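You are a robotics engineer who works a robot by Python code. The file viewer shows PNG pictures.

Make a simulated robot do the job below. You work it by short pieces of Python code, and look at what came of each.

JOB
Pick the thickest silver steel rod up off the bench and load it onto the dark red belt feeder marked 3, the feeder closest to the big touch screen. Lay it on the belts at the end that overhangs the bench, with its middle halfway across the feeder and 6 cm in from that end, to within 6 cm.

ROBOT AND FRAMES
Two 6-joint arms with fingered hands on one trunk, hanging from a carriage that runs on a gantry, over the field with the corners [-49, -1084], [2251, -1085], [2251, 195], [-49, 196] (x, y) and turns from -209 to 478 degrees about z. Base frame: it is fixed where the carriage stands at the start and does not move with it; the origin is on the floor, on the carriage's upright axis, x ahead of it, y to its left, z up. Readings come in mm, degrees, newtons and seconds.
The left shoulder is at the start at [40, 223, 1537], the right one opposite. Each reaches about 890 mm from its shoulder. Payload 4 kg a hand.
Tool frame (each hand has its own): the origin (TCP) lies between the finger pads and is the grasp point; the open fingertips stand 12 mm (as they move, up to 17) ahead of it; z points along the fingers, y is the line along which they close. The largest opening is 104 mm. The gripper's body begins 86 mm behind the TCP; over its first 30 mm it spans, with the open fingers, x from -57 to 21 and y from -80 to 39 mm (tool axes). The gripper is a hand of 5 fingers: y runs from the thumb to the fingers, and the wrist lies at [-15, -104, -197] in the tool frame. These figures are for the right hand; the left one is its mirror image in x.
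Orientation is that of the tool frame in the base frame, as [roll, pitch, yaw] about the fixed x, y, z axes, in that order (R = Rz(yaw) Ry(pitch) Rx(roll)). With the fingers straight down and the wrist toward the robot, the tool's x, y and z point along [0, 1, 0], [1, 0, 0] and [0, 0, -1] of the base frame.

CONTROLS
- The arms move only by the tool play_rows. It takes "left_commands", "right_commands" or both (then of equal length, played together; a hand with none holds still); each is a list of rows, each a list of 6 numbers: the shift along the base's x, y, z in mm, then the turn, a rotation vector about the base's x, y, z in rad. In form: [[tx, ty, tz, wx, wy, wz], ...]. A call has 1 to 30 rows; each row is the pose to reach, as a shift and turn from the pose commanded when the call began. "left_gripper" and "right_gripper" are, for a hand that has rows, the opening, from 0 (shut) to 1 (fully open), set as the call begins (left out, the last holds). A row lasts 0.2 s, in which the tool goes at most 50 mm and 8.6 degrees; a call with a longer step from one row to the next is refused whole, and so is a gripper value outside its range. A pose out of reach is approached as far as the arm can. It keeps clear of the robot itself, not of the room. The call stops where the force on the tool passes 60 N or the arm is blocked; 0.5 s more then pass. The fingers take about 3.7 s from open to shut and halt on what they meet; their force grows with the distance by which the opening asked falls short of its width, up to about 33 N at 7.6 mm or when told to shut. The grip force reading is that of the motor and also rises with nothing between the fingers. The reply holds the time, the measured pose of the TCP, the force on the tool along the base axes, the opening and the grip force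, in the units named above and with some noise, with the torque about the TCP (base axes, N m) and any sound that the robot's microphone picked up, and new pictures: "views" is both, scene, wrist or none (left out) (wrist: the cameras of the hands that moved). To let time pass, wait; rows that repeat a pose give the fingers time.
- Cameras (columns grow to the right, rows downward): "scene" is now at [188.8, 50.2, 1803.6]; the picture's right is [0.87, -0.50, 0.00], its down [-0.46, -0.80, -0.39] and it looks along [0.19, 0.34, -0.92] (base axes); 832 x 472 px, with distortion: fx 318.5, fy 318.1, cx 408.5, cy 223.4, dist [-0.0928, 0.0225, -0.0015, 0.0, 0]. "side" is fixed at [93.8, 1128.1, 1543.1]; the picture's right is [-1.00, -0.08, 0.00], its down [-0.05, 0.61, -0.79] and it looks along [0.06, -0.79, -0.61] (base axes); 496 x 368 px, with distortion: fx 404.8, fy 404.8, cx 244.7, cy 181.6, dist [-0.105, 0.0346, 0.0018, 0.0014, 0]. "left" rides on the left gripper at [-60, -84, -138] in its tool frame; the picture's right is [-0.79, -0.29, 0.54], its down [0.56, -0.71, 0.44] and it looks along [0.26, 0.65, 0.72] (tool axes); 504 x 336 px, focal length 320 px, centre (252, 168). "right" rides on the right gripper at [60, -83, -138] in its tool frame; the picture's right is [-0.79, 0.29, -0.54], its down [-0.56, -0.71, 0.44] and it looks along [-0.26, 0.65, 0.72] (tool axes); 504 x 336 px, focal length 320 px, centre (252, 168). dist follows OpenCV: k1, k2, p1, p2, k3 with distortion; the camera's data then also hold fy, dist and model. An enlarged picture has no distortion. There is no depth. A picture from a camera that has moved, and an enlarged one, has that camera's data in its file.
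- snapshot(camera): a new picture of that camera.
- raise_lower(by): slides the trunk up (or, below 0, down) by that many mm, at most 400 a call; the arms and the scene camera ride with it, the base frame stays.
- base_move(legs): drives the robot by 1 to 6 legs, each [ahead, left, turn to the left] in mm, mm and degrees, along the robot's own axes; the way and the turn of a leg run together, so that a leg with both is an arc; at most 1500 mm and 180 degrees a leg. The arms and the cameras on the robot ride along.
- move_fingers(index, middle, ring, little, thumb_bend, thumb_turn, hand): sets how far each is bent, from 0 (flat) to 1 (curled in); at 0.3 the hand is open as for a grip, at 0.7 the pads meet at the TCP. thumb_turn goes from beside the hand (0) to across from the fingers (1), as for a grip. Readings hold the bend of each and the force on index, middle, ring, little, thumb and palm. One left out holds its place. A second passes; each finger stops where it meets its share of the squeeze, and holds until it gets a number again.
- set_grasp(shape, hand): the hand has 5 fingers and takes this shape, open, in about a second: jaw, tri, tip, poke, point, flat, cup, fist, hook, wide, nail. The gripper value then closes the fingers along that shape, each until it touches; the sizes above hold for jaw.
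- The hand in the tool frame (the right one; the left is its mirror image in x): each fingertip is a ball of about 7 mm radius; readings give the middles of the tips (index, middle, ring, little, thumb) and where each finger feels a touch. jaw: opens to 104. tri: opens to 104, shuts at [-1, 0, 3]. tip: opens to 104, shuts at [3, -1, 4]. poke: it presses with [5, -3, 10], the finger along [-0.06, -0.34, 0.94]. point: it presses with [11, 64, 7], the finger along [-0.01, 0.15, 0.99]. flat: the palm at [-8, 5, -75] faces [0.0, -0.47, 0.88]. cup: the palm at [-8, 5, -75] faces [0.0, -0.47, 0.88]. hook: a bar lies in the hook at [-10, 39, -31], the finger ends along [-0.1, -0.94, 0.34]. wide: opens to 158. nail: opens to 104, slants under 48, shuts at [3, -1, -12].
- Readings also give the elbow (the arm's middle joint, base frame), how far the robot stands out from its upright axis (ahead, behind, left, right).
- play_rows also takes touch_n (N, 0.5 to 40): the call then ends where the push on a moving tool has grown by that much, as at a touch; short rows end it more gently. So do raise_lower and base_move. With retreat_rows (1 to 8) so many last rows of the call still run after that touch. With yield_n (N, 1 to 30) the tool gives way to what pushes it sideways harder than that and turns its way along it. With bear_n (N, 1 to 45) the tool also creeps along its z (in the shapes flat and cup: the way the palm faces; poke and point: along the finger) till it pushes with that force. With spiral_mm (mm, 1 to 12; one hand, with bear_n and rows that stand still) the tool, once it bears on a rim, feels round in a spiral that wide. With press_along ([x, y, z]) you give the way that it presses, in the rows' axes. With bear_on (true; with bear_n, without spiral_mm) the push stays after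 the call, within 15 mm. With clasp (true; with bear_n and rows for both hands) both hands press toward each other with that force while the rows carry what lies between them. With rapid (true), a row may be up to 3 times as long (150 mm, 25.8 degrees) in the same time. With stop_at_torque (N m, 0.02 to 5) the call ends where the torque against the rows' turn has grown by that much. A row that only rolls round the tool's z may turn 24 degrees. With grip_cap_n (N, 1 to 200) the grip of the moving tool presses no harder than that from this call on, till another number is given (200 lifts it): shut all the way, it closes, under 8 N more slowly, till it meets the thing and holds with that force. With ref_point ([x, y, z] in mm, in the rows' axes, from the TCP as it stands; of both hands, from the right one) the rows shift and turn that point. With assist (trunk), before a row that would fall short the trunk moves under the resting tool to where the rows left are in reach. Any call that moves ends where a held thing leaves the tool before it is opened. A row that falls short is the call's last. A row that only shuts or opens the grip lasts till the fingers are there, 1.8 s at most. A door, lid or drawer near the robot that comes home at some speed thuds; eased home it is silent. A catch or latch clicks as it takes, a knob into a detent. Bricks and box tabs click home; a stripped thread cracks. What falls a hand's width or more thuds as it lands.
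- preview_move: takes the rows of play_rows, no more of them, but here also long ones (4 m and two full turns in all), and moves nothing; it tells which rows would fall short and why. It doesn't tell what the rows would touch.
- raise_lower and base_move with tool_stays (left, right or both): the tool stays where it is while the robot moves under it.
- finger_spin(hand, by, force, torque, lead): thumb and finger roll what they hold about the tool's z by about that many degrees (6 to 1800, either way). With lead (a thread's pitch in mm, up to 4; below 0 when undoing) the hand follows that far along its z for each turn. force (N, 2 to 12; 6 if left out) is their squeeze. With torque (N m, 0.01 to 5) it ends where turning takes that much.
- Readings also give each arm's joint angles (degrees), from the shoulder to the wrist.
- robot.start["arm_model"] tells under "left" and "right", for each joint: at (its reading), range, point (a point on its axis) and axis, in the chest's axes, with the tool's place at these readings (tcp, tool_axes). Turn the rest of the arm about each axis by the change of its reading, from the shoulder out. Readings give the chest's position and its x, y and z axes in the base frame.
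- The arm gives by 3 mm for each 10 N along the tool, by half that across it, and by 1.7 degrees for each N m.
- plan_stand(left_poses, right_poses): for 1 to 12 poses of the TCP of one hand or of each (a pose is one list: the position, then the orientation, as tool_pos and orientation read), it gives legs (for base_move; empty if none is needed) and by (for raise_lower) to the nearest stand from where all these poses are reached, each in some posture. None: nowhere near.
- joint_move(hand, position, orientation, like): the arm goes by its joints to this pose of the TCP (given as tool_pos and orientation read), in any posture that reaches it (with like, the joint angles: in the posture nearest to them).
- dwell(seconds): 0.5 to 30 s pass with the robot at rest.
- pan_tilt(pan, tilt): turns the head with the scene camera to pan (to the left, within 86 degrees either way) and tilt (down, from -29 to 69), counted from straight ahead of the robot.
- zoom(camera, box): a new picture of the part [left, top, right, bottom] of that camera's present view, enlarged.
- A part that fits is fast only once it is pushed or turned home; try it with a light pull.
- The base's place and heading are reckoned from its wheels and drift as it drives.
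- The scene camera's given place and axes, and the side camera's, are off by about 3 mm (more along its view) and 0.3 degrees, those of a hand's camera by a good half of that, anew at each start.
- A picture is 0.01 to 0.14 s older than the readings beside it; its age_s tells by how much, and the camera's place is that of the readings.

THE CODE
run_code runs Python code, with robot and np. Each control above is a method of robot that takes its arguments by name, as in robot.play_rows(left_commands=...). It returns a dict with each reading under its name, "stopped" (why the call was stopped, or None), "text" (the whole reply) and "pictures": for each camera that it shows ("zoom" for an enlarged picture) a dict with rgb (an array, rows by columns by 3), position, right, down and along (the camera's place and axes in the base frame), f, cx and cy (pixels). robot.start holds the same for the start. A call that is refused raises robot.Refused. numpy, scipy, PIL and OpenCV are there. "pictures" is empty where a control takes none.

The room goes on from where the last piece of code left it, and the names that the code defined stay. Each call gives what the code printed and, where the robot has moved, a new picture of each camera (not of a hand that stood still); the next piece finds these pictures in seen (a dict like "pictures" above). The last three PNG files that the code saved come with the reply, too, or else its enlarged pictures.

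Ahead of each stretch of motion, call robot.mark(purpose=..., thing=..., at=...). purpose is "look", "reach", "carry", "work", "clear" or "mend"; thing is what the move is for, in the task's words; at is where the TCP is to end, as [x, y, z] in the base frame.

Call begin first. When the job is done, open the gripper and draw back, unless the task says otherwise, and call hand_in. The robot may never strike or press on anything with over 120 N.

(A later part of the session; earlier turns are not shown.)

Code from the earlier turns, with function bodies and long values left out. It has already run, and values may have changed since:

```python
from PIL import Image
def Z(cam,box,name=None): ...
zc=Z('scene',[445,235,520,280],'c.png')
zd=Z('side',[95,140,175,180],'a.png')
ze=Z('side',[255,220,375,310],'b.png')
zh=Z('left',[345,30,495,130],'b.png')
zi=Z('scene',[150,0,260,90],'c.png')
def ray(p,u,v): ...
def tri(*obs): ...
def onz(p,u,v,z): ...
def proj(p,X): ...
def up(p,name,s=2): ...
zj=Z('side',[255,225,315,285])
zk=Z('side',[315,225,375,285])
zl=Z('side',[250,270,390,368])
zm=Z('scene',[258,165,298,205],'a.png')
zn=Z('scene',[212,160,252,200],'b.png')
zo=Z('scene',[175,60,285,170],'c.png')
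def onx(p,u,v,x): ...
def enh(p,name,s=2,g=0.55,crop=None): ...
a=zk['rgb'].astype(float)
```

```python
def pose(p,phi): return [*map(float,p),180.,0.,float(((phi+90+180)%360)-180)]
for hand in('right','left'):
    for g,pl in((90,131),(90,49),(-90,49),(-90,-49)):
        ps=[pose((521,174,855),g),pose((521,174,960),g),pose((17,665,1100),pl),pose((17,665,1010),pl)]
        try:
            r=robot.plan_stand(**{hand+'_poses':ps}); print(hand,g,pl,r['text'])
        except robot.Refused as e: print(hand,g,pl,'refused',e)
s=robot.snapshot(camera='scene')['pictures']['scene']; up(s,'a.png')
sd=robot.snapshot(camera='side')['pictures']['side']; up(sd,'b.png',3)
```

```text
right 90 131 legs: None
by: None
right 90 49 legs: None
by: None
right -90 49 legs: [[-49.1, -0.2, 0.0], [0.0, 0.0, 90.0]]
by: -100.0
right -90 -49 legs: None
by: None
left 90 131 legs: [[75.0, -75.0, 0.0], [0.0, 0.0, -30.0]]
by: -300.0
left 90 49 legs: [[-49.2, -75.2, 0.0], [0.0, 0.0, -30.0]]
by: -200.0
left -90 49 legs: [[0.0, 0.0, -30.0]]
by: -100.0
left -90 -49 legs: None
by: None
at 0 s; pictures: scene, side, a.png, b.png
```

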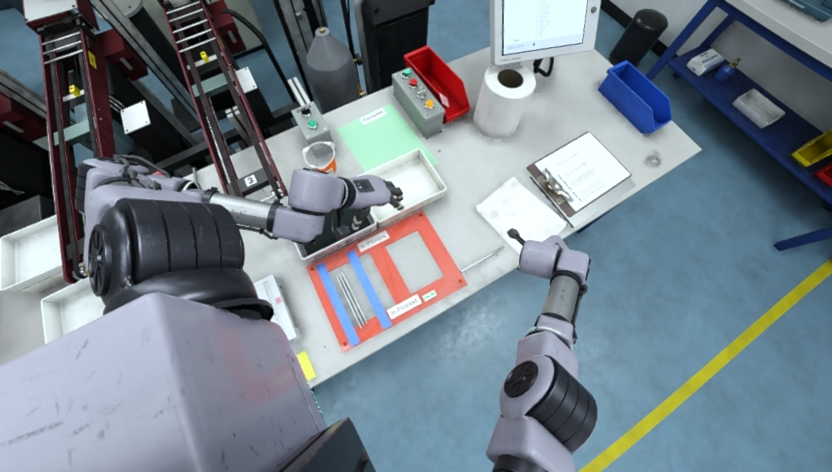

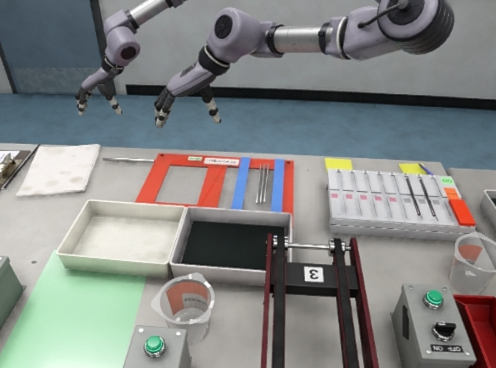

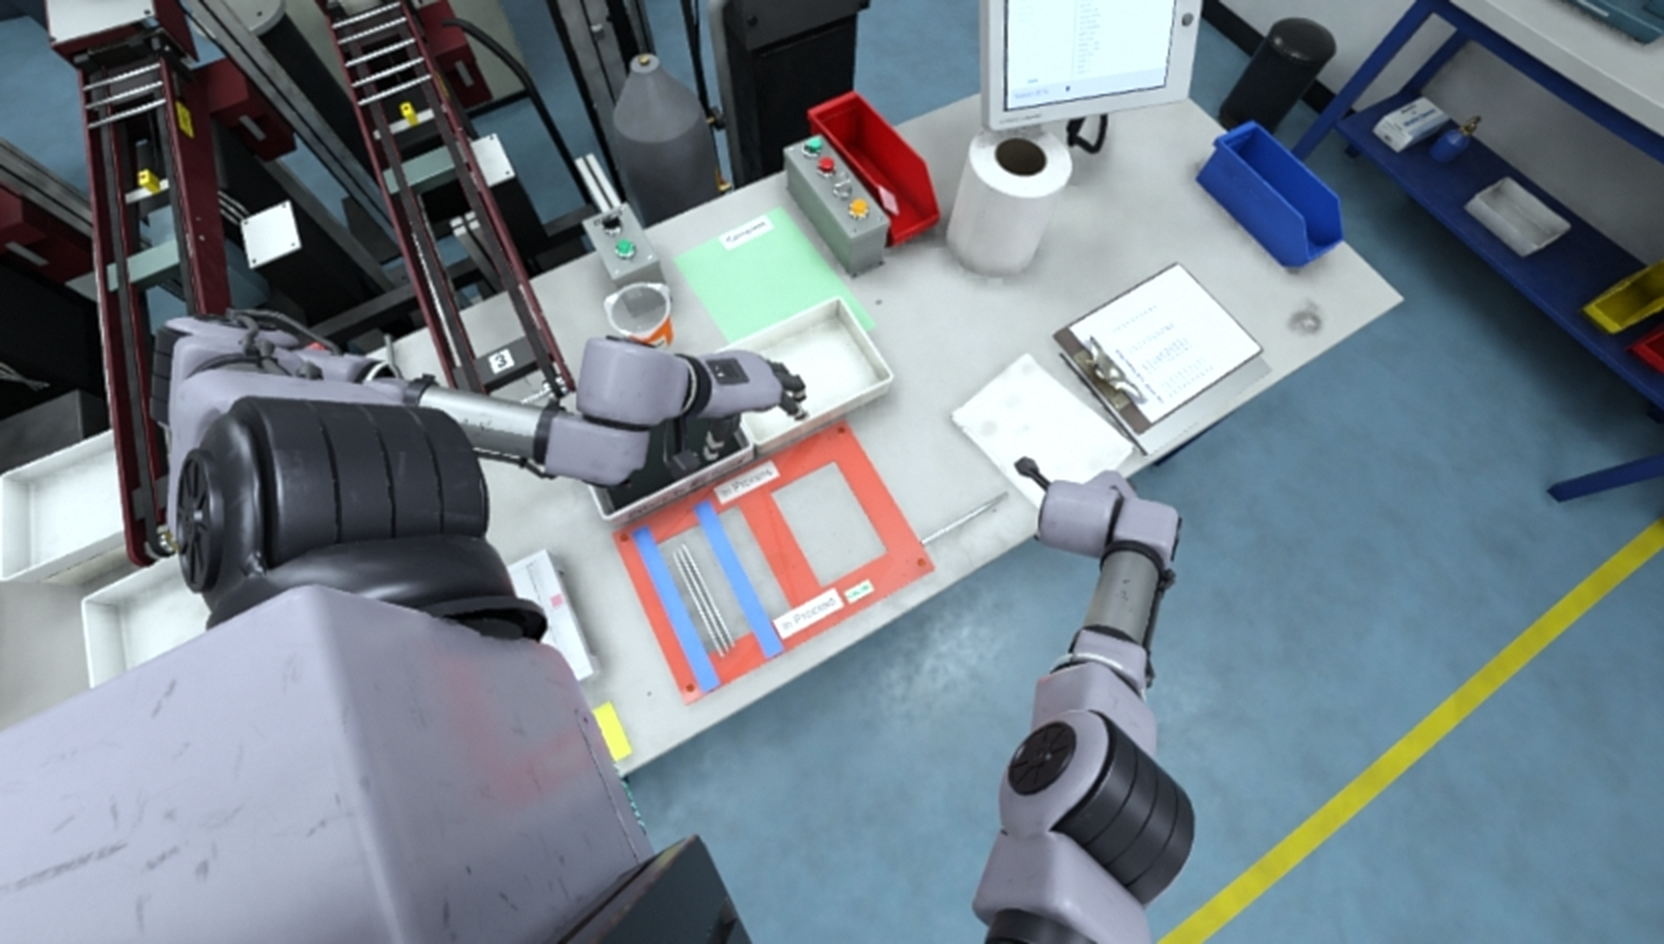

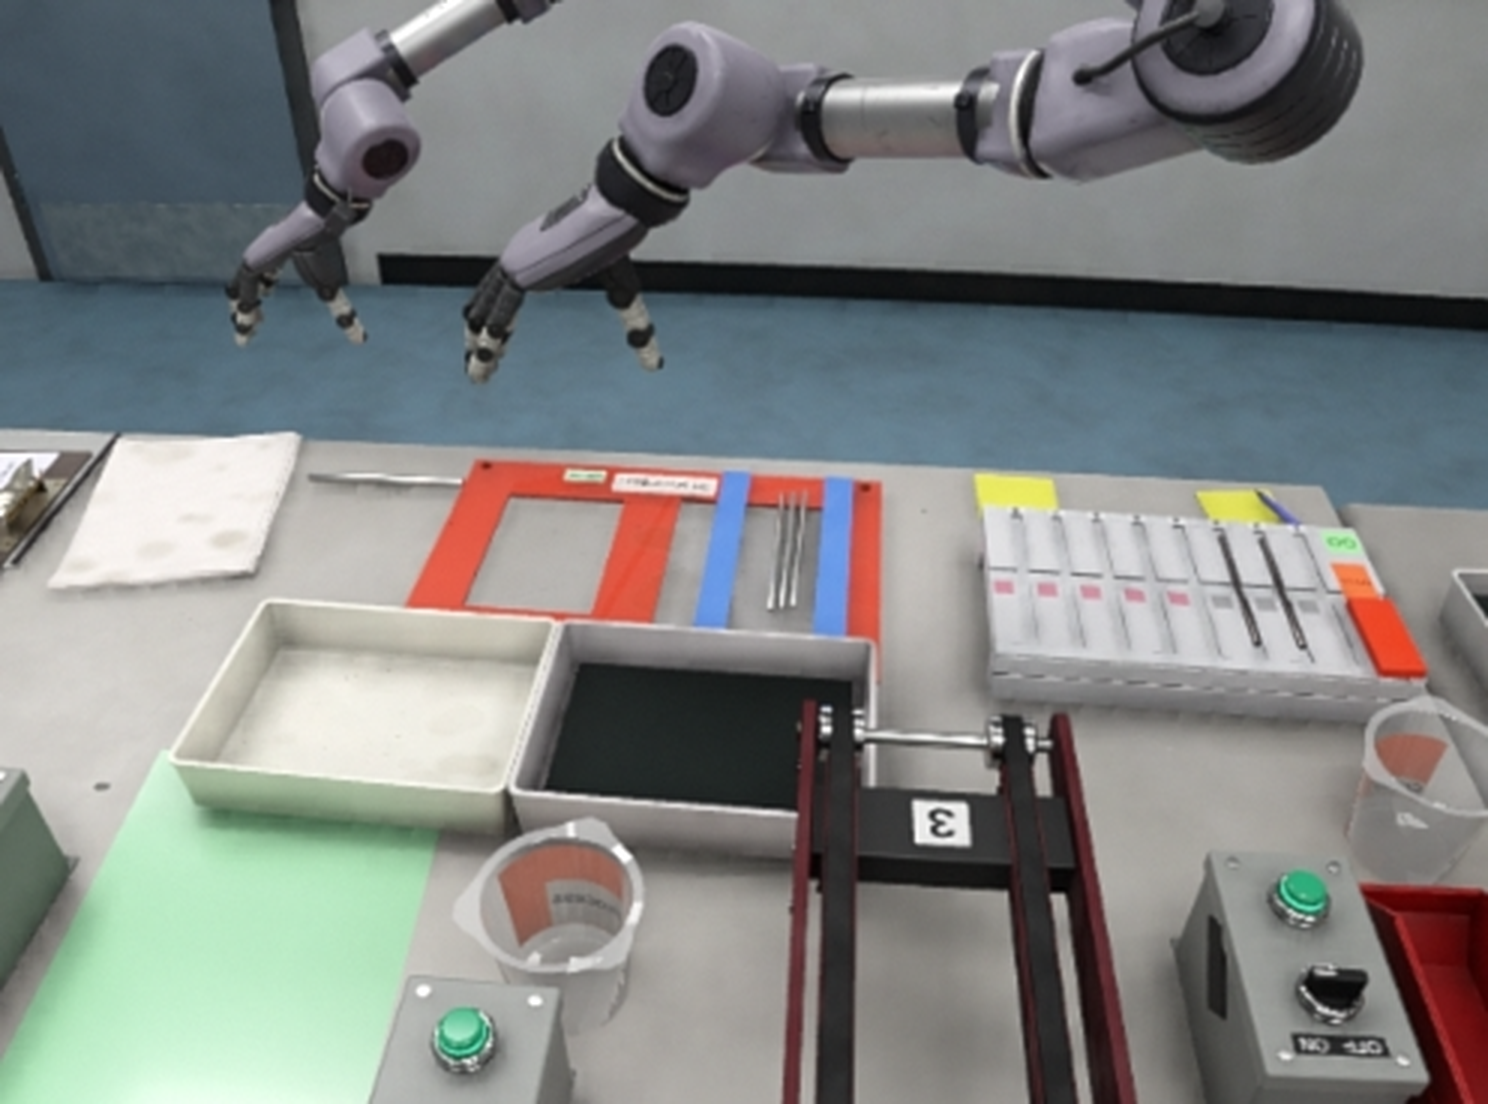

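```python
from scipy.spatial.transform import Rotation as Ro
from scipy.optimize import least_squares
AM=robot.start['arm_model']
def rot(ax,a):
    ax=ax/np.linalg.norm(ax);K=np.array([[0,-ax[2],ax[1]],[ax[2],0,-ax[0]],[-ax[1],ax[0],0]])
    return np.eye(3)+np.sin(a)*K+(1-np.cos(a))*K@K
def fk(hand,q):
    m=AM[hand];R=np.eye(3);t=np.zeros(3);pts=[]
    for i in range(7):
        p=np.array(m['point'][i]);pts.append(R@p+t)
        ax=np.array(m['axis'][i])
        if np.linalg.norm(ax)<.5: continue
        Ri=rot(ax,np.radians(q[i]-m['at'][i]))
        t=t+R@(p-Ri@p);R=R@Ri
    return R@np.array(m['tcp'])+t,R@np.array(m['tool_axes']).T,pts
def Rz(a): return rot(np.array([0,0,1.]),np.radians(a))
def Rt(phi): return Ro.from_euler('xyz',[180,0,phi+90],degrees=True).as_matrix()
idx=[0,1,3,4,5,6]
def ik(hand,P,R,stand,q0):
    x,y,h,z=stand
    Pc=Rz(h).T@(np.array(P,float)-[x,y,z]);Rc=Rz(h).T@R
    rg=np.array(AM[hand]['range'])[idx]
    def f(v):
        q=np.zeros(7);q[idx]=v;p,r,_=fk(hand,q)
        return np.r_[p-Pc,200*Ro.from_matrix(r@Rc.T).as_rotvec()]
    v0=np.clip(np.array(q0,float)[idx],rg[:,0]+.01,rg[:,1]-.01)
    s=least_squares(f,v0,bounds=(rg[:,0],rg[:,1]),max_nfev=40)
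    q=np.zeros(7);q[idx]=s.x
    return q.round(0),round(float(np.linalg.norm(s.fun)),1)
def follow(hand,way,q,n=6,verbose=True):
    # way: list of (P,phi,stand)
    worst=0
    for a,b in zip(way[:-1],way[1:]):
        for s in np.linspace(0,1,n+1)[1:]:
            P=np.array(a[0])*(1-s)+np.array(b[0])*s;phi=a[1]*(1-s)+b[1]*s;st=np.array(a[2])*(1-s)+np.array(b[2])*s
            q,e=ik(hand,P,Rt(phi),st,q);worst=max(worst,e)
        if verbose: print('  ',b,q,e,'worst',worst)
    return q,worst
S0=(0,0,0,1537.7)
qL=robot.start['left_joint angles'];qR=robot.start['right_joint angles']
for g,pl in((90,49),(90,131),(-90,49)):
  for S in [(0,0,0,1437),(0,0,-30,1437),(0,-150,-20,1437),(150,-150,0,1437)]:
    print('left',g,pl,S)
    follow('left',[((279,353,1113),0,S0),((521,174,960),g,S),((521,174,858),g,S),((400,300,1080),g,S),((17,665,1100),pl,S),((17,665,1015),pl,S)],qL,n=4)
```

```text
left 90 49 (0, 0, 0, 1437)
   ((521, 174, 960), 90, (0, 0, 0, 1437)) [ 24. -23.   0.  62. -57. -95. 100.] 1.3 worst 3.0
   ((521, 174, 858), 90, (0, 0, 0, 1437)) [ 27. -19.   0.  39. -54. -82. 116.] 0.0 worst 3.0
   ((400, 300, 1080), 90, (0, 0, 0, 1437)) [  10.  -16.    0.  110.  -58. -109.   67.] 0.0 worst 3.0
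   ((17, 665, 1100), 49, (0, 0, 0, 1437)) [-66.  53.   0. 117. -26. -92. 111.] 200.2 worst 200.2
   ((17, 665, 1015), 49, (0, 0, 0, 1437)) [-66.  51.   0.  97. -32. -62. 123.] 152.5 worst 200.2
left 90 49 (0, 0, -30, 1437)
   ((521, 174, 960), 90, (0, 0, -30, 1437)) [   5.    6.    0.   95.  -29. -115.  109.] 3.1 worst 3.1
   ((521, 174, 858), 90, (0, 0, -30, 1437)) [   5.    5.    0.   77.  -27. -100.  119.] 0.0 worst 3.1
   ((400, 300, 1080), 90, (0, 0, -30, 1437)) [ -40.   75.    0.  144.   46. -115.  172.] 17.0 worst 38.4
   ((17, 665, 1100), 49, (0, 0, -30, 1437)) [-66.  17.   0.  49. -72. -75. 172.] 256.1 worst 256.1
   ((17, 665, 1015), 49, (0, 0, -30, 1437)) [-66.  19.   0.  50. -71. -59. 172.] 198.2 worst 256.1
left 90 49 (0, -150, -20, 1437)
   ((521, 174, 960), 90, (0, -150, -20, 1437)) [   4.   17.    0.   93.  -19. -108.  103.] 0.0 worst 0
   ((521, 174, 858), 90, (0, -150, -20, 1437)) [  5.  13.   0.  74. -22. -91. 109.] 0.0 worst 0
   ((400, 300, 1080), 90, (0, -150, -20, 1437)) [ -36.   71.    0.  130.   33. -115.  149.] 39.6 worst 39.6
   ((17, 665, 1100), 49, (0, -150, -20, 1437)) [-66.  44.   0.   2.  22.  68. 100.] 46.1 worst 222.6
   ((17, 665, 1015), 49, (0, -150, -20, 1437)) [-58.  42.   0.   2.  17.  60.  96.] 26.4 worst 222.6
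left 90 49 (150, -150, 0, 1437)
   ((521, 174, 960), 90, (150, -150, 0, 1437)) [ -3. -10.   0. 103. -47. -96.  82.] 0.0 worst 0
   ((521, 174, 858), 90, (150, -150, 0, 1437)) [ -4.  -8.   0.  85. -45. -83.  96.] 0.0 worst 0
   ((400, 300, 1080), 90, (150, -150, 0, 1437)) [ -34.   53.    0.  144.   11. -115.  122.] 7.5 worst 7.5
   ((17, 665, 1100), 49, (150, -150, 0, 1437)) [-62.  56.   0.   2.  13.  73.  96.] 40.6 worst 213.5
   ((17, 665, 1015), 49, (150, -150, 0, 1437)) [-50.  52.   0.   2.   7.  64.  90.] 23.9 worst 213.5
left 90 131 (0, 0, 0, 1437)
   ((521, 174, 960), 90, (0, 0, 0, 1437)) [ 24. -23.   0.  62. -57. -95. 100.] 1.3 worst 3.0
   ((521, 174, 858), 90, (0, 0, 0, 1437)) [ 27. -19.   0.  39. -54. -82. 116.] 0.0 worst 3.0
   ((400, 300, 1080), 90, (0, 0, 0, 1437)) [  10.  -16.    0.  110.  -58. -109.   67.] 0.0 worst 3.0
   ((17, 665, 1100), 131, (0, 0, 0, 1437)) [ -62.   73.    0.  116.   33. -111.  172.] 146.0 worst 146.0
   ((17, 665, 1015), 131, (0, 0, 0, 1437)) [-66.  73.   0. 109.  34. -90. 172.] 93.4 worst 146.0
left 90 131 (0, 0, -30, 1437)
   ((521, 174, 960), 90, (0, 0, -30, 1437)) [   5.    6.    0.   95.  -29. -115.  109.] 3.1 worst 3.1
   ((521, 174, 858), 90, (0, 0, -30, 1437)) [   5.    5.    0.   77.  -27. -100.  119.] 0.0 worst 3.1
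   ((400, 300, 1080), 90, (0, 0, -30, 1437)) [ -40.   75.    0.  144.   46. -115.  172.] 17.0 worst 38.4
   ((17, 665, 1100), 131, (0, 0, -30, 1437)) [-66.  54.   0.   2. 138. -80.  45.] 158.7 worst 183.6
   ((17, 665, 1015), 131, (0, 0, -30, 1437)) [-52.  50.   0.   2. 122. -69.  51.] 141.8 worst 183.6
left 90 131 (0, -150, -20, 1437)
   ((521, 174, 960), 90, (0, -150, -20, 1437)) [   4.   17.    0.   93.  -19. -108.  103.] 0.0 worst 0
   ((521, 174, 858), 90, (0, -150, -20, 1437)) [  5.  13.   0.  74. -22. -91. 109.] 0.0 worst 0
   ((400, 300, 1080), 90, (0, -150, -20, 1437)) [ -36.   71.    0.  130.   33. -115.  149.] 39.6 worst 39.6
   ((17, 665, 1100), 131, (0, -150, -20, 1437)) [-53.  67.   0.   2. 118. -66.  54.] 77.4 worst 149.0
   ((17, 665, 1015), 131, (0, -150, -20, 1437)) [-38.  61.   0.   2.  99. -55.  61.] 60.9 worst 149.0
left 90 131 (150, -150, 0, 1437)
   ((521, 174, 960), 90, (150, -150, 0, 1437)) [ -3. -10.   0. 103. -47. -96.  82.] 0.0 worst 0
   ((521, 174, 858), 90, (150, -150, 0, 1437)) [ -4.  -8.   0.  85. -45. -83.  96.] 0.0 worst 0
   ((400, 300, 1080), 90, (150, -150, 0, 1437)) [ -34.   53.    0.  144.   11. -115.  122.] 7.5 worst 7.5
   ((17, 665, 1100), 131, (150, -150, 0, 1437)) [-66.  78.   0.  20. 131. -59.  49.] 93.6 worst 165.1
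   ((17, 665, 1015), 131, (150, -150, 0, 1437)) [-66.  73.   0.  43. 103. -42.  81.] 72.3 worst 165.1
left -90 49 (0, 0, 0, 1437)
   ((521, 174, 960), -90, (0, 0, 0, 1437)) [  26.    1.    0.   79.   39. -102.  -81.] 0.0 worst 0
   ((521, 174, 858), -90, (0, 0, 0, 1437)) [ 29.   1.   0.  55.  38. -86. -94.] 0.0 worst 0
   ((400, 300, 1080), -90, (0, 0, 0, 1437)) [   9.   38.    0.  118.   80. -103.  -57.] 0.0 worst 0
   ((17, 665, 1100), 49, (0, 0, 0, 1437)) [-39.  73.   0.   2. 164. -90. -61.] 167.3 worst 191.7
   ((17, 665, 1015), 49, (0, 0, 0, 1437)) [-31.  64.   0.   2. 164. -81. -71.] 145.8 worst 191.7
left -90 49 (0, 0, -30, 1437)
   ((521, 174, 960), -90, (0, 0, -30, 1437)) [-16.  55.   0. 107.  83. -60. -56.] 0.0 worst 0
   ((521, 174, 858), -90, (0, 0, -30, 1437)) [ -8.  38.   0.  89.  74. -65. -72.] 0.0 worst 0
   ((400, 300, 1080), -90, (0, 0, -30, 1437)) [ -50.  101.    0.   90.  162.  -59. -106.] 110.1 worst 110.1
   ((17, 665, 1100), 49, (0, 0, -30, 1437)) [-66.  51.   0.   2. 164. -77. -48.] 164.2 worst 189.6
   ((17, 665, 1015), 49, (0, 0, -30, 1437)) [-59.  47.   0.   2. 164. -68. -52.] 137.1 worst 189.6
left -90 49 (0, -150, -20, 1437)
   ((521, 174, 960), -90, (0, -150, -20, 1437)) [-66. 106.   0.  91.   6.  29.  37.] 39.5 worst 39.5
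   ((521, 174, 858), -90, (0, -150, -20, 1437)) [-66. 108.   0. 110.  85.   5. -40.] 114.3 worst 114.3
   ((400, 300, 1080), -90, (0, -150, -20, 1437)) [ -47.   99.    0.   71.  161.  -75. -119.] 66.0 worst 114.3
   ((17, 665, 1100), 49, (0, -150, -20, 1437)) [-64.  64.   0.   2. 164. -62. -45.] 90.6 worst 114.3
   ((17, 665, 1015), 49, (0, -150, -20, 1437)) [-54.  59.   0.   2. 164. -53. -52.] 63.4 worst 114.3
left -90 49 (150, -150, 0, 1437)
   ((521, 174, 960), -90, (150, -150, 0, 1437)) [ -1.  34.   0. 107.  71. -95. -75.] 0.0 worst 0
   ((521, 174, 858), -90, (150, -150, 0, 1437)) [  2.  24.   0.  88.  61. -90. -91.] 0.0 worst 0
   ((400, 300, 1080), -90, (150, -150, 0, 1437)) [ -36.  101.    0.  104.  139.  -61. -102.] 49.6 worst 49.6
   ((17, 665, 1100), 49, (150, -150, 0, 1437)) [-54.  72.   0.   2. 164. -68. -60.] 71.8 worst 115.8
   ((17, 665, 1015), 49, (150, -150, 0, 1437)) [-45.  66.   0.   2. 164. -60. -68.] 42.4 worst 115.8
at 0 s; pictures: none, as the robot has not moved
```

```python
import time
def margin(hand,q):
    rg=np.array(AM[hand]['range'])[idx];v=np.array(q)[idx]
    return float(np.min(np.minimum(v-rg[:,0],rg[:,1]-v)))
qn=[0,20,0,80,0,-60,80]
print(ik('right',(617,87,982),Rt(0),S0,qn), ik('right',(450,-223,950),Rt(0),S0,qn))
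t0=time.time();res=[]
for h in (60,75,90,105):
  for x in (-40,40,120,200):
    for y in (-160,-80,0,80):
      for z in (1537,1457):
        S=(x,y,h,z)
        sh=Rz(h)@[40,-223,0]+[x,y,z]
        if np.linalg.norm(sh-[85,587,1210])>720: continue
        q1,e1=ik('right',(521,174,858),Rt(90),S,qn)
        if e1>1: continue
        for pl in (49,131):
            q2,e2=ik('right',(17,665,1015),Rt(pl),S,qn)
            res.append((e2,-min(margin('right',q1),margin('right',q2)),S,pl,q1,q2))
res.sort(key=lambda r:r[:2])
for r in res[:12]: print(r)
print(time.time()-t0)
```

```text
(array([ 42., -23.,   0.,   2., -91., -17.,  92.]), 42.0) (array([ -5.,  -7.,   0.,  92.,  -7., -50.,  -0.]), 0.0)
(0.0, -19.0, (-40, 0, 105, 1537), 131, array([-47.,  34.,   0.,  59.,  11.,  21.,  36.]), array([ 28.,   0.,   0.,  64.,  18., -60., -31.]))
(0.0, -14.0, (-40, 80, 105, 1537), 131, array([-52.,  30.,   0.,  55.,  14.,  29.,  30.]), array([ 14.,  -2.,   0.,  86.,  14., -66., -28.]))
(0.0, -12.0, (40, 0, 105, 1537), 131, array([-54.,  39.,   0.,  86., 103.,   7., -52.]), array([ 33.,  -8.,   0.,  56.,   9., -55., -27.]))
(0.0, -11.0, (-40, 0, 105, 1537), 49, array([-47.,  34.,   0.,  59.,  11.,  21.,  36.]), array([ 33., -12.,   0.,  43., -47., -65.,  77.]))
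(0.0, -10.0, (-40, 0, 90, 1537), 131, array([-35.,  45.,   0.,  74., 103., -13., -60.]), array([ 45., -13.,   0.,  34.,  14., -49., -40.]))
(0.0, -8.0, (-40, 0, 90, 1457), 131, array([-53.,  51.,   0.,  90.,  36.,   0.,  15.]), array([ 41., -15.,   0.,  56.,   9., -66., -35.]))
(0.0, -7.0, (40, 80, 105, 1537), 131, array([-59.,  27.,   0.,  80.,  44.,  15.,  -4.]), array([ 17., -13.,   0.,  78.,   4., -62., -27.]))
(0.0, -6.0, (-40, 80, 90, 1537), 131, array([ -43.,   48.,    0.,   66.,  155.,  -19., -108.]), array([ 24., -17.,   0.,  68.,   7., -63., -40.]))
(0.0, -6.0, (-40, 80, 105, 1537), 49, array([-52.,  30.,   0.,  55.,  14.,  29.,  30.]), array([ 18., -17.,   0.,  66., -51., -70.,  71.]))
(0.0, -6.0, (40, 0, 105, 1537), 49, array([-54.,  39.,   0.,  86., 103.,   7., -52.]), array([ 44., -17.,   0.,  21., -54., -62.,  92.]))
(0.0, -3.0, (120, 80, 105, 1537), 131, array([-61.,  27.,   0.,  95., 102.,  11., -62.]), array([ 22., -20.,   0.,  67.,  -6., -56., -22.]))
(0.0, -2.0, (-40, -80, 105, 1457), 49, array([-64.,  62.,   0.,  91., 108.,  13., -33.]), array([ 52.,  -9.,   0.,  24., -43., -65.,  77.]))
4.0498175621032715
at 0 s; pictures: none, as the robot has not moved
```

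```python
S1=(140,-160,0,1537.7);S1u=(140,-160,0,1617.7);S2=(20,130,45,1617.7)
follow('left',[((419,193,1113),0,S1),((521,174,920),90,S1),((521,174,855),90,S1),((521,174,1000),90,S1),((521,174,1080),90,S1u),((17,665,1080),131,S2),((17,665,1012),131,S2),((50,625,1130),131,S2)],qL,n=5)
def rel(P,S): return Rz(S[2]).T@(np.array(P,float)-[S[0],S[1],S[3]])+[0,0,1537.7]
p0=np.array(robot.start['left_tool_pos'])
rows=[]
for P,phi,S in [((521,174,920),90,S1),((521,174,855),90,S1),((521,174,1000),90,S1),((17,665,1080),131,S2),((17,665,1012),131,S2),((50,625,1130),131,S2)]:
    rows.append([*map(float,rel(P,S)-p0),0,0,float(np.radians(phi-S[2]))])
print(np.round(rows,2))
print(robot.preview_move(left_commands=rows)['text'])
sc=robot.start['pictures']['scene'];si=robot.start['pictures']['side']
print('cup rim',tri((sc,319,155),(si,186,299)))
print('tray corner',tri((sc,446,188),(si,88,200)))
print('green button',tri((sc,312.5,124),(si,154.5,345)))
print('roll base',onz(sc,495,134,859),'box base',onz(sc,427,139,859))
print('right hand at S2',Rz(45)@[617,87,0]+[20,130,1062])
```

```text
((521, 174, 920), 90, (140, -160, 0, 1537.7)) [ -1.  -5.   0.  75. -44. -78. 101.] 0.0 worst 0
   ((521, 174, 855), 90, (140, -160, 0, 1537.7)) [  4.  -4.   0.  57. -45. -68. 111.] 0.0 worst 0
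   ((521, 174, 1000), 90, (140, -160, 0, 1537.7)) [ -2.  -7.   0.  91. -44. -89.  90.] 0.0 worst 0
   ((521, 174, 1080), 90, (140, -160, 0, 1617.7)) [ -2.  -7.   0.  91. -44. -89.  90.] 0.0 worst 0
   ((17, 665, 1080), 131, (20, 130, 45, 1617.7)) [ -4.   1.   0.  94. -36. -87.  87.] 0.0 worst 0
   ((17, 665, 1012), 131, (20, 130, 45, 1617.7)) [ -3.   1.   0.  80. -37. -77.  95.] 0.0 worst 0
   ((50, 625, 1130), 131, (20, 130, 45, 1617.7)) [ -4.  -9.   0. 102. -46. -93.  80.] 0.0 worst 0
[[ 102.3   -18.7  -193.1     0.      0.      1.57]
 [ 102.3   -18.7  -258.1     0.      0.      1.57]
 [ 102.3   -18.7  -113.1     0.      0.      1.57]
 [  97.48   27.72 -113.1     0.      0.      1.5 ]
 [  97.48   27.72 -181.1     0.      0.      1.5 ]
 [  92.53  -23.9   -63.1     0.      0.      1.5 ]]
every row is in reach
left fingertips at the last pose, as now bent (base frame): [[386.0, 387.0, 1046.0], [365.0, 389.0, 1045.0], [344.0, 391.0, 1049.0], [320.0, 388.0, 1067.0], [366.0, 271.0, 1047.0]]
cup rim (array([232.2, 709.3, 952.8]), [2.0, 2.0])
tray corner (array([536.1, 419.5, 913.9]), [1.8, 1.8])
green button (array([259.6, 814.8, 977.6]), [2.8, 2.8])
roll base [840.9 545.6 859. ] box base [609.3 649.2 859. ]
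right hand at S2 [ 394.76659403  627.80317396 1062.        ]
at 0 s; pictures: scene, side
```

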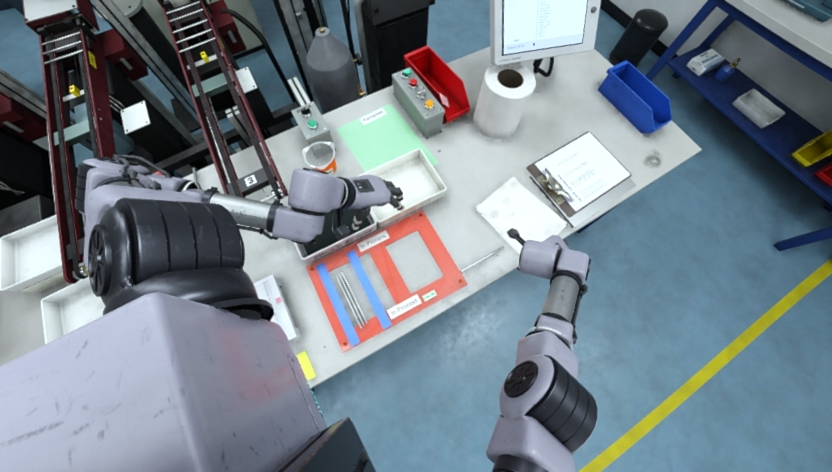

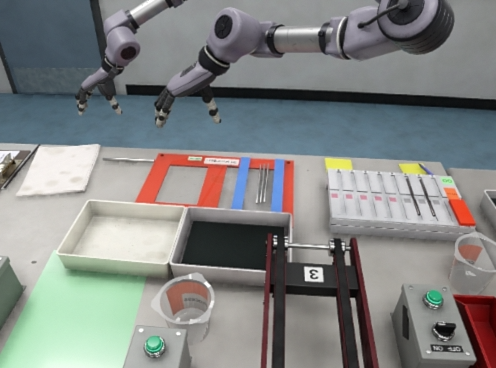

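```python
robot.mark(purpose='reach',thing='thickest silver steel rod',at=[521,174,863])
r=robot.base_move(legs=[[140,-160,0]])
print(r['text'])
```

```text
t: 1.9
left_tool_pos: [418.0, 193.6, 1112.5]
left_orientation: [-179.9, 0.0, 90.0]
left_contact_force: [-0.4, 0.2, 0.6]
left_moment: [0.0, -0.01, -0.03]
left_gripper_width: 103.6
left_grasp_force: 0.1
left_shape: jaw
left_bend: [0.3, 0.3, 0.3, 0.3, 0.3, 0.98]
left_finger forces: [0.0, 0.0, 0.0, 0.0, 0.1, 0.0]
left_fingertips: [[-11.8, 58.4, 3.5], [10.0, 59.2, 4.4], [31.0, 58.6, 0.5], [55.1, 54.8, -18.0], [0.1, -58.7, 1.7]]
left_joint angles: [-51.4, 50.8, 0.0, 137.8, 1.7, -48.9, 49.7]
left_elbow: [29.3, 329.4, 1378.9]
right_tool_pos: [756.3, -73.4, 981.0]
right_orientation: [179.9, -0.1, 89.9]
right_contact_force: [0.7, -0.6, 0.6]
right_moment: [-0.02, 0.03, 0.03]
right_gripper_width: 103.6
right_grasp_force: 0.0
right_shape: jaw
right_bend: [0.3, 0.3, 0.3, 0.3, 0.3, 0.98]
right_finger forces: [0.1, 0.0, 0.1, 0.1, 0.1, 0.1]
right_fingertips: [[10.6, 58.3, 2.7], [-9.5, 58.3, 3.7], [-31.1, 58.6, 0.6], [-54.5, 55.3, -18.0], [-0.1, -58.5, 1.4]]
right_joint angles: [52.0, -22.5, 0.0, 9.3, 137.2, 32.9, -136.1]
right_elbow: [446.4, -249.4, 1363.3]
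trunk travel left (down, up): [-710.0, 90.0]
robot x, y, heading: [136.9, -161.0, -0.1]
stands out: [693.0, 188.0, 571.0, 296.0]
chest position: [138.3, -158.6, 1537.1]
chest axes: [[1.0, -0.0019, 0.0001], [0.0019, 1.0, -0.0001], [-0.0001, 0.0001, 1.0]]
head pan, tilt: [60.2, 67.3]
at 2 s; pictures: scene, right, left, side
```

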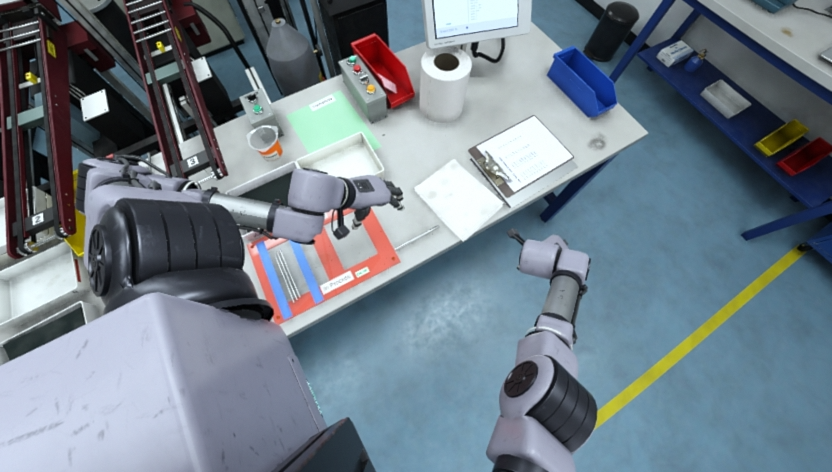

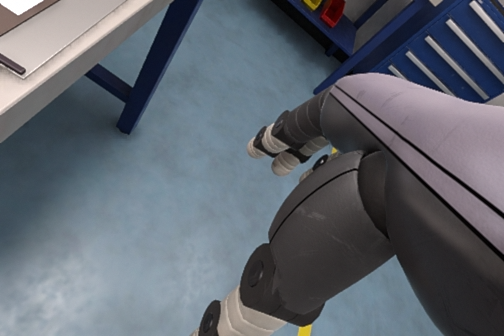

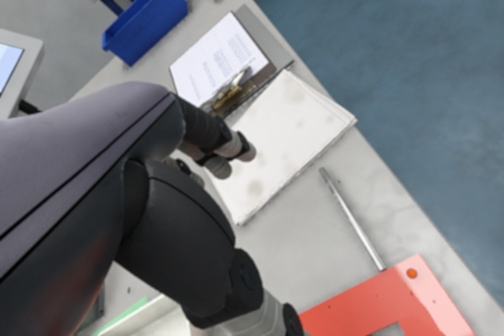

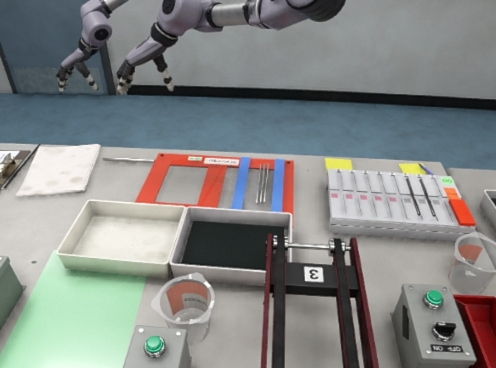

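```python
y1=Z('left',[290,155,420,285]); up(y1,'a.png')
y2=Z('scene',[380,215,455,260],'b.png')
y3=Z('scene',[160,140,240,195],'c.png')
for p in (y1,y2,y3): print({a:b for a,b in p.items() if a!='rgb'})
for p in (y1,y2): print(proj(p,(601,173.5,864)),proj(p,(441,174,864)),proj(p,(572.2,162.1,858.5)))
print([proj(y3,X) for X in [(1.7,701,1012),(31.8,700.8,1012),(31.7,670.6,1012),(1.4,670.9,1012)]])
```

```text
{'position': array([ 334.4,  132.6, 1249.6]), 'right': array([-0.2909, -0.7876, -0.5432]), 'down': array([-0.7046,  0.5605, -0.4352]), 'along': array([ 0.6473,  0.2562, -0.7179]), 'f': 826.1, 'cx': -14.2, 'cy': 33.6, 'age_s': 0.084}
{'position': array([ 328.1, -109.7, 1803.6]), 'right': array([ 8.670e-01, -4.984e-01,  2.000e-04]), 'down': array([-0.4597, -0.7998, -0.386 ]), 'along': array([ 0.1925,  0.3346, -0.9225]), 'f': 3331.2, 'cx': 321.1, 'cy': 88.3, 'age_s': 0.073}
{'position': array([ 328.1, -109.7, 1803.6]), 'right': array([ 8.670e-01, -4.984e-01,  2.000e-04]), 'down': array([-0.4597, -0.7998, -0.386 ]), 'along': array([ 0.1925,  0.3346, -0.9225]), 'f': 2552.7, 'cx': 2164.6, 'cy': 706.1, 'age_s': 0.073}
[164.88250521  38.79369254] [323.81632622 302.23860282] [210.0163871   69.44089103]
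[634.05751666 123.54809702] [173.07632731 372.43359355] [571.75297992 204.45522506]
[array([295.78752112, 181.80406077]), array([377.92884575, 148.01512997]), array([399.45610814, 208.08799061]), array([315.92821947, 242.6462204 ])]
at 2 s; pictures: a.png, b.png, c.png
```

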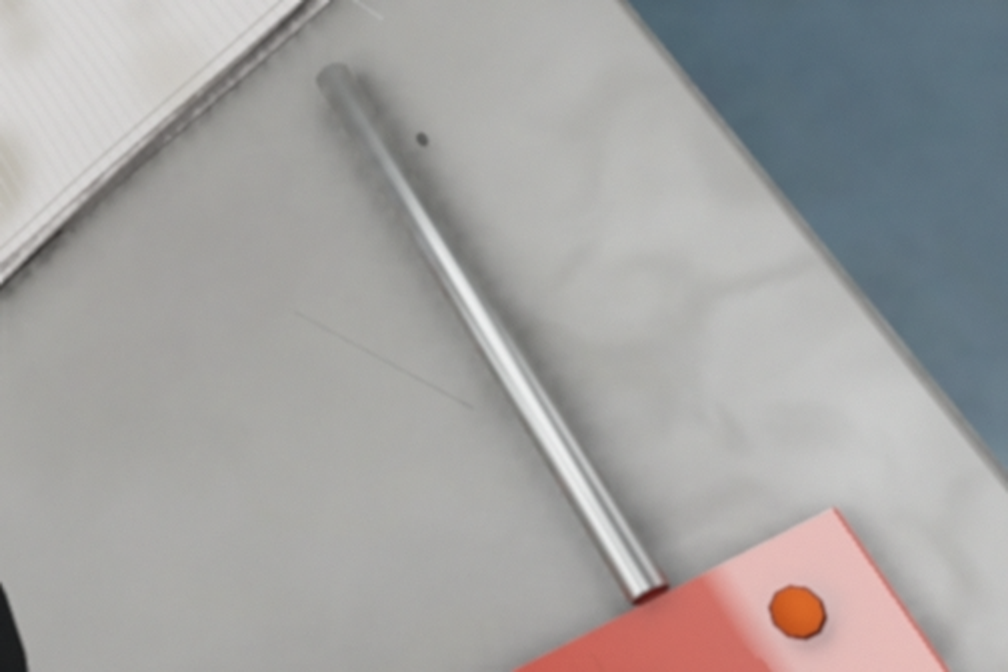

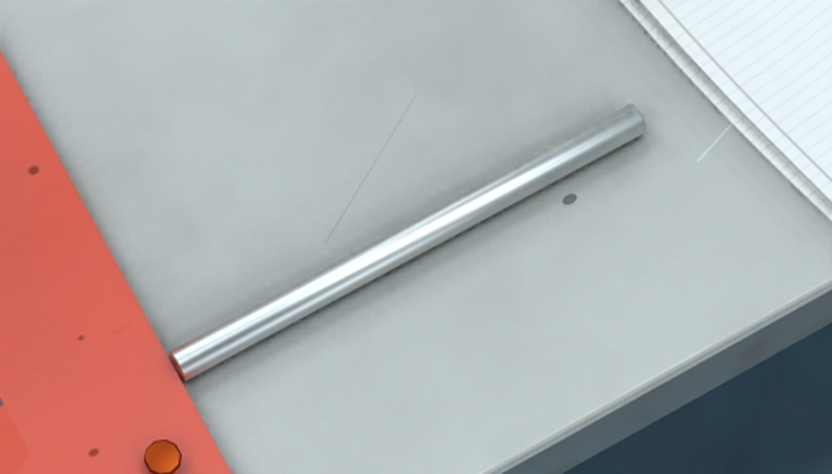

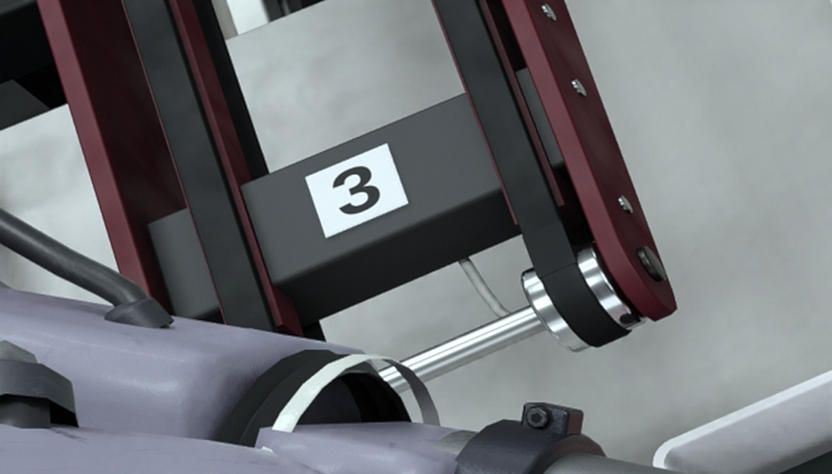

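```python
print(onz(y1,166,36.5,864),onz(y1,325,297,864),onz(y2,638,119,864),onz(y2,177,367,864))
def Rof(r): return Ro.from_euler('xyz',r['left_orientation'],degrees=True).as_matrix()
def rows_to(r,P,R,n,ease=True):
    d=np.array(P,float)-np.array(r['left_tool_pos']);w=Ro.from_matrix(R@Rof(r).T).as_rotvec()
    s=np.arange(1,n+1)/n
    if ease: s=.35*s+.65*(1-np.cos(np.pi*s))/2
    return [[*map(float,d*k),*map(float,w*k)] for k in s]
def show(r):
    print('\n'.join(l for l in r['text'].split('\n') if not l.startswith(('right_','stands','head','chest axes'))));print('stopped',r['stopped'])
robot.mark(purpose='reach',thing='thickest silver steel rod',at=[519,175,863])
r=robot.set_grasp(shape='nail',hand='left')
rows=rows_to(r,(519,175,900),Rt(90),17)
pv=robot.preview_move(left_commands=rows)['text'];print(pv)
if pv.startswith('every row'):
    r=robot.play_rows(left_commands=rows,left_gripper=21/104)
    show(r)
```

```text
[601.9 172.3 864. ] [442.7 172.4 864. ] [602.8 174.2 864. ] [442.8 174.9 864. ]
every row is in reach
left fingertips at the last pose, as now bent (base frame): [[530.0, 232.0, 896.0], [509.0, 171.0, 942.0], [493.0, 168.0, 951.0], [477.0, 165.0, 956.0], [519.0, 116.0, 897.0]]
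t: 6.6
left_tool_pos: [520.0, 175.8, 898.7]
left_orientation: [179.7, 0.0, 179.9]
left_contact_force: [-0.1, 0.5, -0.9]
left_moment: [0.03, -0.03, 0.0]
left_gripper_width: 21.0
left_grasp_force: 0.1
left_shape: nail
left_bend: [0.72, 0.93, 0.95, 0.96, 0.5, 1.0]
left_finger forces: [0.0, 0.1, 0.0, 0.1, 0.0, 0.1]
left_fingertips: [[-6.6, 16.2, -11.9], [10.4, -3.8, -47.1], [26.0, -6.4, -54.9], [42.2, -8.5, -61.1], [-0.3, -19.8, -12.6]]
left_joint angles: [-0.2, -4.9, 0.0, 70.0, -44.1, -75.1, 103.9]
left_elbow: [208.3, 35.5, 1193.3]
left joints allow a turn about the tool's z of: [250.0, -80.0]
trunk travel left (down, up): [-710.0, 90.0]
robot x, y, heading: [137.3, -161.4, -0.1]
chest position: [138.7, -158.9, 1537.1]
stopped None
at 7 s; pictures: scene, left, side
```

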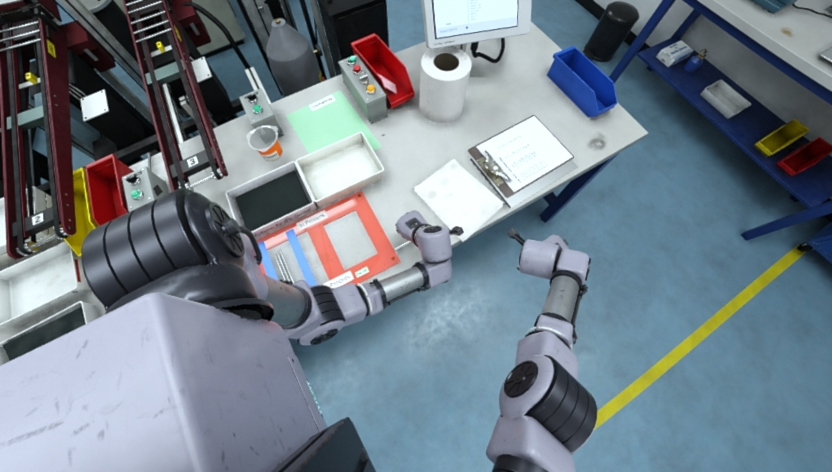

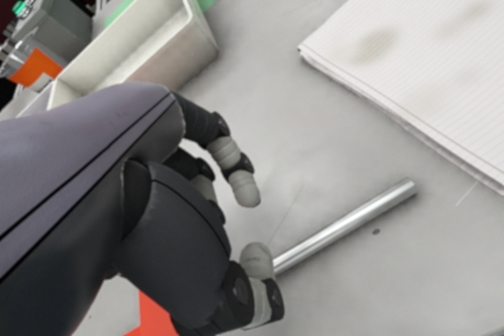

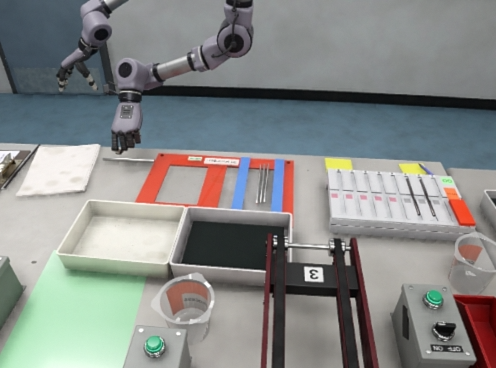

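```python
y4=Z('left',[210,140,450,300]); up(y4,'a.png')
y5=Z('side',[90,115,170,175]); up(y5,'b.png')
y6=Z('scene',[165,150,235,195],'c.png')
P=np.array(r['left_tool_pos']);R=Rof(r)
tips=[P+R@np.array(t) for t in r['left_fingertips']]
print(np.round(tips,1))
for p in (y4,y5): print([ (2*proj(p,X)).round(0) for X in [(602,173.5,864),(522,173.5,864),(442,174,864),(572.2,162.1,858.5),tips[0],tips[4]]])
```

```text
[[526.6 191.9 910.7]
 [509.6 171.8 945.8]
 [494.  169.2 953.6]
 [477.8 167.1 959.8]
 [520.3 155.9 911.2]]
[array([872., 163.]), array([357., 472.]), array([-60., 718.]), array([724., 370.]), array([166., 233.]), array([211., 511.])]
[array([152., 535.]), array([467., 550.]), array([786., 565.]), array([289., 533.]), array([389., 431.]), array([462., 349.])]
at 7 s; pictures: a.png, b.png, c.png
```

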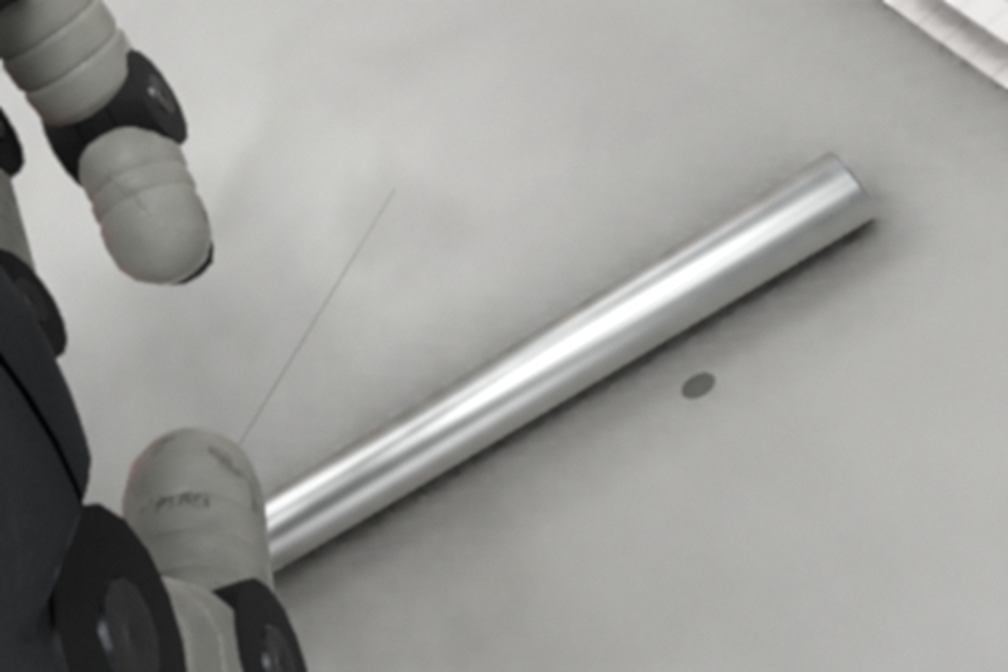

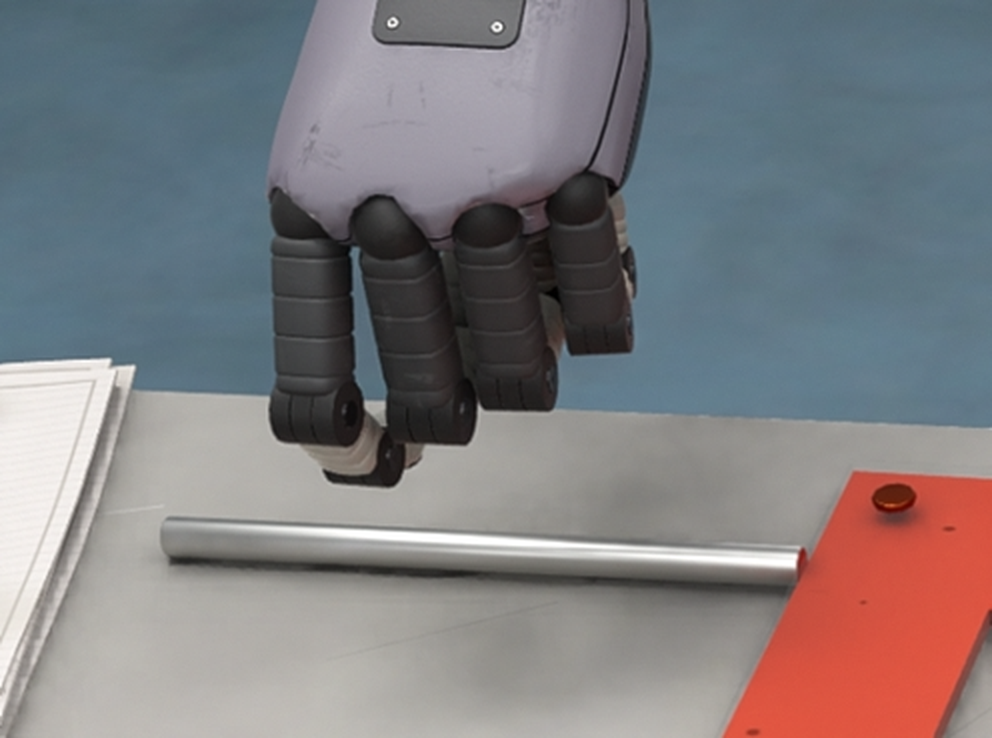

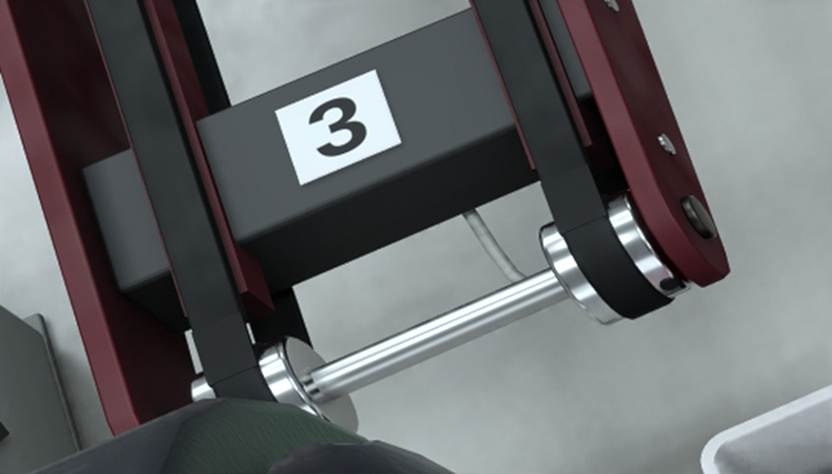

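```python
print('spot',tri((y4,698/2,385/2),(y1,422/2,139/2)),tri((y4,698/2,385/2),(y1,422/2,139/2),(zh,138,96)))
print('scratch a',tri((y4,394/2,188/2),(y1,295/2,312/2)))
for z in (862,864,866):
    print(z,'end',onz(y4,855/2,182/2,z),'mid',onz(y4,275/2,537/2,z),'y1',onz(y1,166,36.5,z),onz(y1,325,297,z))
# tips seen in hand camera
print('index seen',onz(y4,158/2,232/2,tips[0][2]),'thumb seen',onz(y4,193/2,500/2,tips[4][2]))
print('support corners',tri((y6,531,168),(zj,501/2,331/2)),tri((y6,588,146),(zj,378/2,323/2)),tri((y6,246,292),(zk,357/2,361/2)))
print('block corner',tri((y6,82,167),(zl,752/2,148/2)),tri((y6,119,291),(zk,612/2,498/2)))
print('label',tri((y6,275,111),(ze,279,251)),tri((y6,401,143),(ze,202,188)))
print('belt kink',tri((y6,203,372),(zk,461/2,297/2)),tri((y6,254,352),(zk,368/2,292/2)))
```

```text
spot (array([568.9, 160.9, 862.9]), [0.6, 0.6]) (array([569.6, 162.2, 860.6]), [1.5, 1.1, 1.6])
scratch a (array([545.9, 212.8, 861.9]), [0.6, 0.6])
862 end [599.2 173.5 862. ] mid [505.8 172.3 862. ] y1 [603.3 172.6 862. ] [443.2 172.6 862. ]
864 end [599.  172.5 864. ] mid [506.7 171.4 864. ] y1 [601.9 172.3 864. ] [442.7 172.4 864. ]
866 end [598.8 171.6 866. ] mid [507.5 170.5 866. ] y1 [600.6 172.1 866. ] [442.1 172.2 866. ]
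index seen [525.6 192.8 910.7] thumb seen [518.7 158.2 911.2]
support corners (array([  63.7,  641.7, 1013.5]), [2.8, 2.8]) (array([  81. ,  641.1, 1013.2]), [2.4, 2.4]) (array([ -20.6,  641.5, 1013.3]), [2.6, 2.6])
block corner (array([ -53.3,  711. , 1011.8]), [3.0, 3.0]) (array([ -54.1,  662.6, 1011.2]), [2.9, 2.9])
label (array([   2. ,  701.7, 1012.2]), [2.9, 2.9]) (array([  31.9,  671.2, 1012.2]), [2.9, 2.9])
belt kink (array([ -38.8,  623.9, 1009.6]), [1.7, 1.7]) (array([ -24.9,  623.7, 1009.2]), [2.1, 2.1])
at 7 s; pictures: none, as the robot has not moved
```

```python
robot.mark(purpose='reach',thing='thickest silver steel rod',at=[517,173,856])
r=robot.play_rows(left_commands=rows_to(r,(517,173.4,862),Rt(90.3),5))
print(r['left_tool_pos'],r['left_contact_force'],r['stopped'])
r=robot.play_rows(left_commands=[[0]*6]*5,bear_n=3)
print(r['left_tool_pos'],r['left_contact_force'],r['stopped'],r['left_finger forces'])
if r['left_tool_pos'][2]<860 and r['left_contact_force'][2]>1.2:
    r=robot.play_rows(left_commands=[[0]*6]*8,left_gripper=0,grip_cap_n=5,bear_n=3)
show(r)
y7=Z('left',[190,100,430,280]); up(y7,'a.png')
y8=Z('side',[90,120,170,180]); up(y8,'b.png')
```

```text
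[517.4, 172.3, 863.1] [0.4, 0.6, 0.1] None
[516.4, 173.5, 856.6] [0.1, 0.3, -0.9] None [0.0, 0.0, 0.0, 0.0, 0.0, 0.1]
t: 9.3
left_tool_pos: [516.4, 173.5, 856.6]
left_orientation: [-179.9, -0.3, -179.8]
left_contact_force: [0.1, 0.3, -0.9]
left_mean force: [-0.18, -0.15, -0.22]
left_moment: [0.0, 0.03, 0.01]
left_gripper_width: 21.0
left_grasp_force: 0.2
left_shape: nail
left_bend: [0.72, 0.93, 0.95, 0.96, 0.5, 1.0]
left_finger forces: [0.0, 0.0, 0.0, 0.0, 0.0, 0.1]
left_fingertips: [[-6.6, 16.2, -11.9], [10.4, -3.8, -47.1], [26.0, -6.4, -54.9], [42.2, -8.5, -61.1], [-0.3, -19.8, -12.6]]
left_joint angles: [2.7, -4.5, 0.0, 58.2, -45.0, -69.1, 110.5]
left_elbow: [227.3, 36.5, 1196.4]
left joints allow a turn about the tool's z of: [220.0, -80.0]
trunk travel left (down, up): [-710.0, 90.0]
robot x, y, heading: [137.3, -161.4, -0.1]
chest position: [138.6, -158.9, 1537.1]
stopped None
at 9 s; pictures: scene, left, side, a.png, b.png
```

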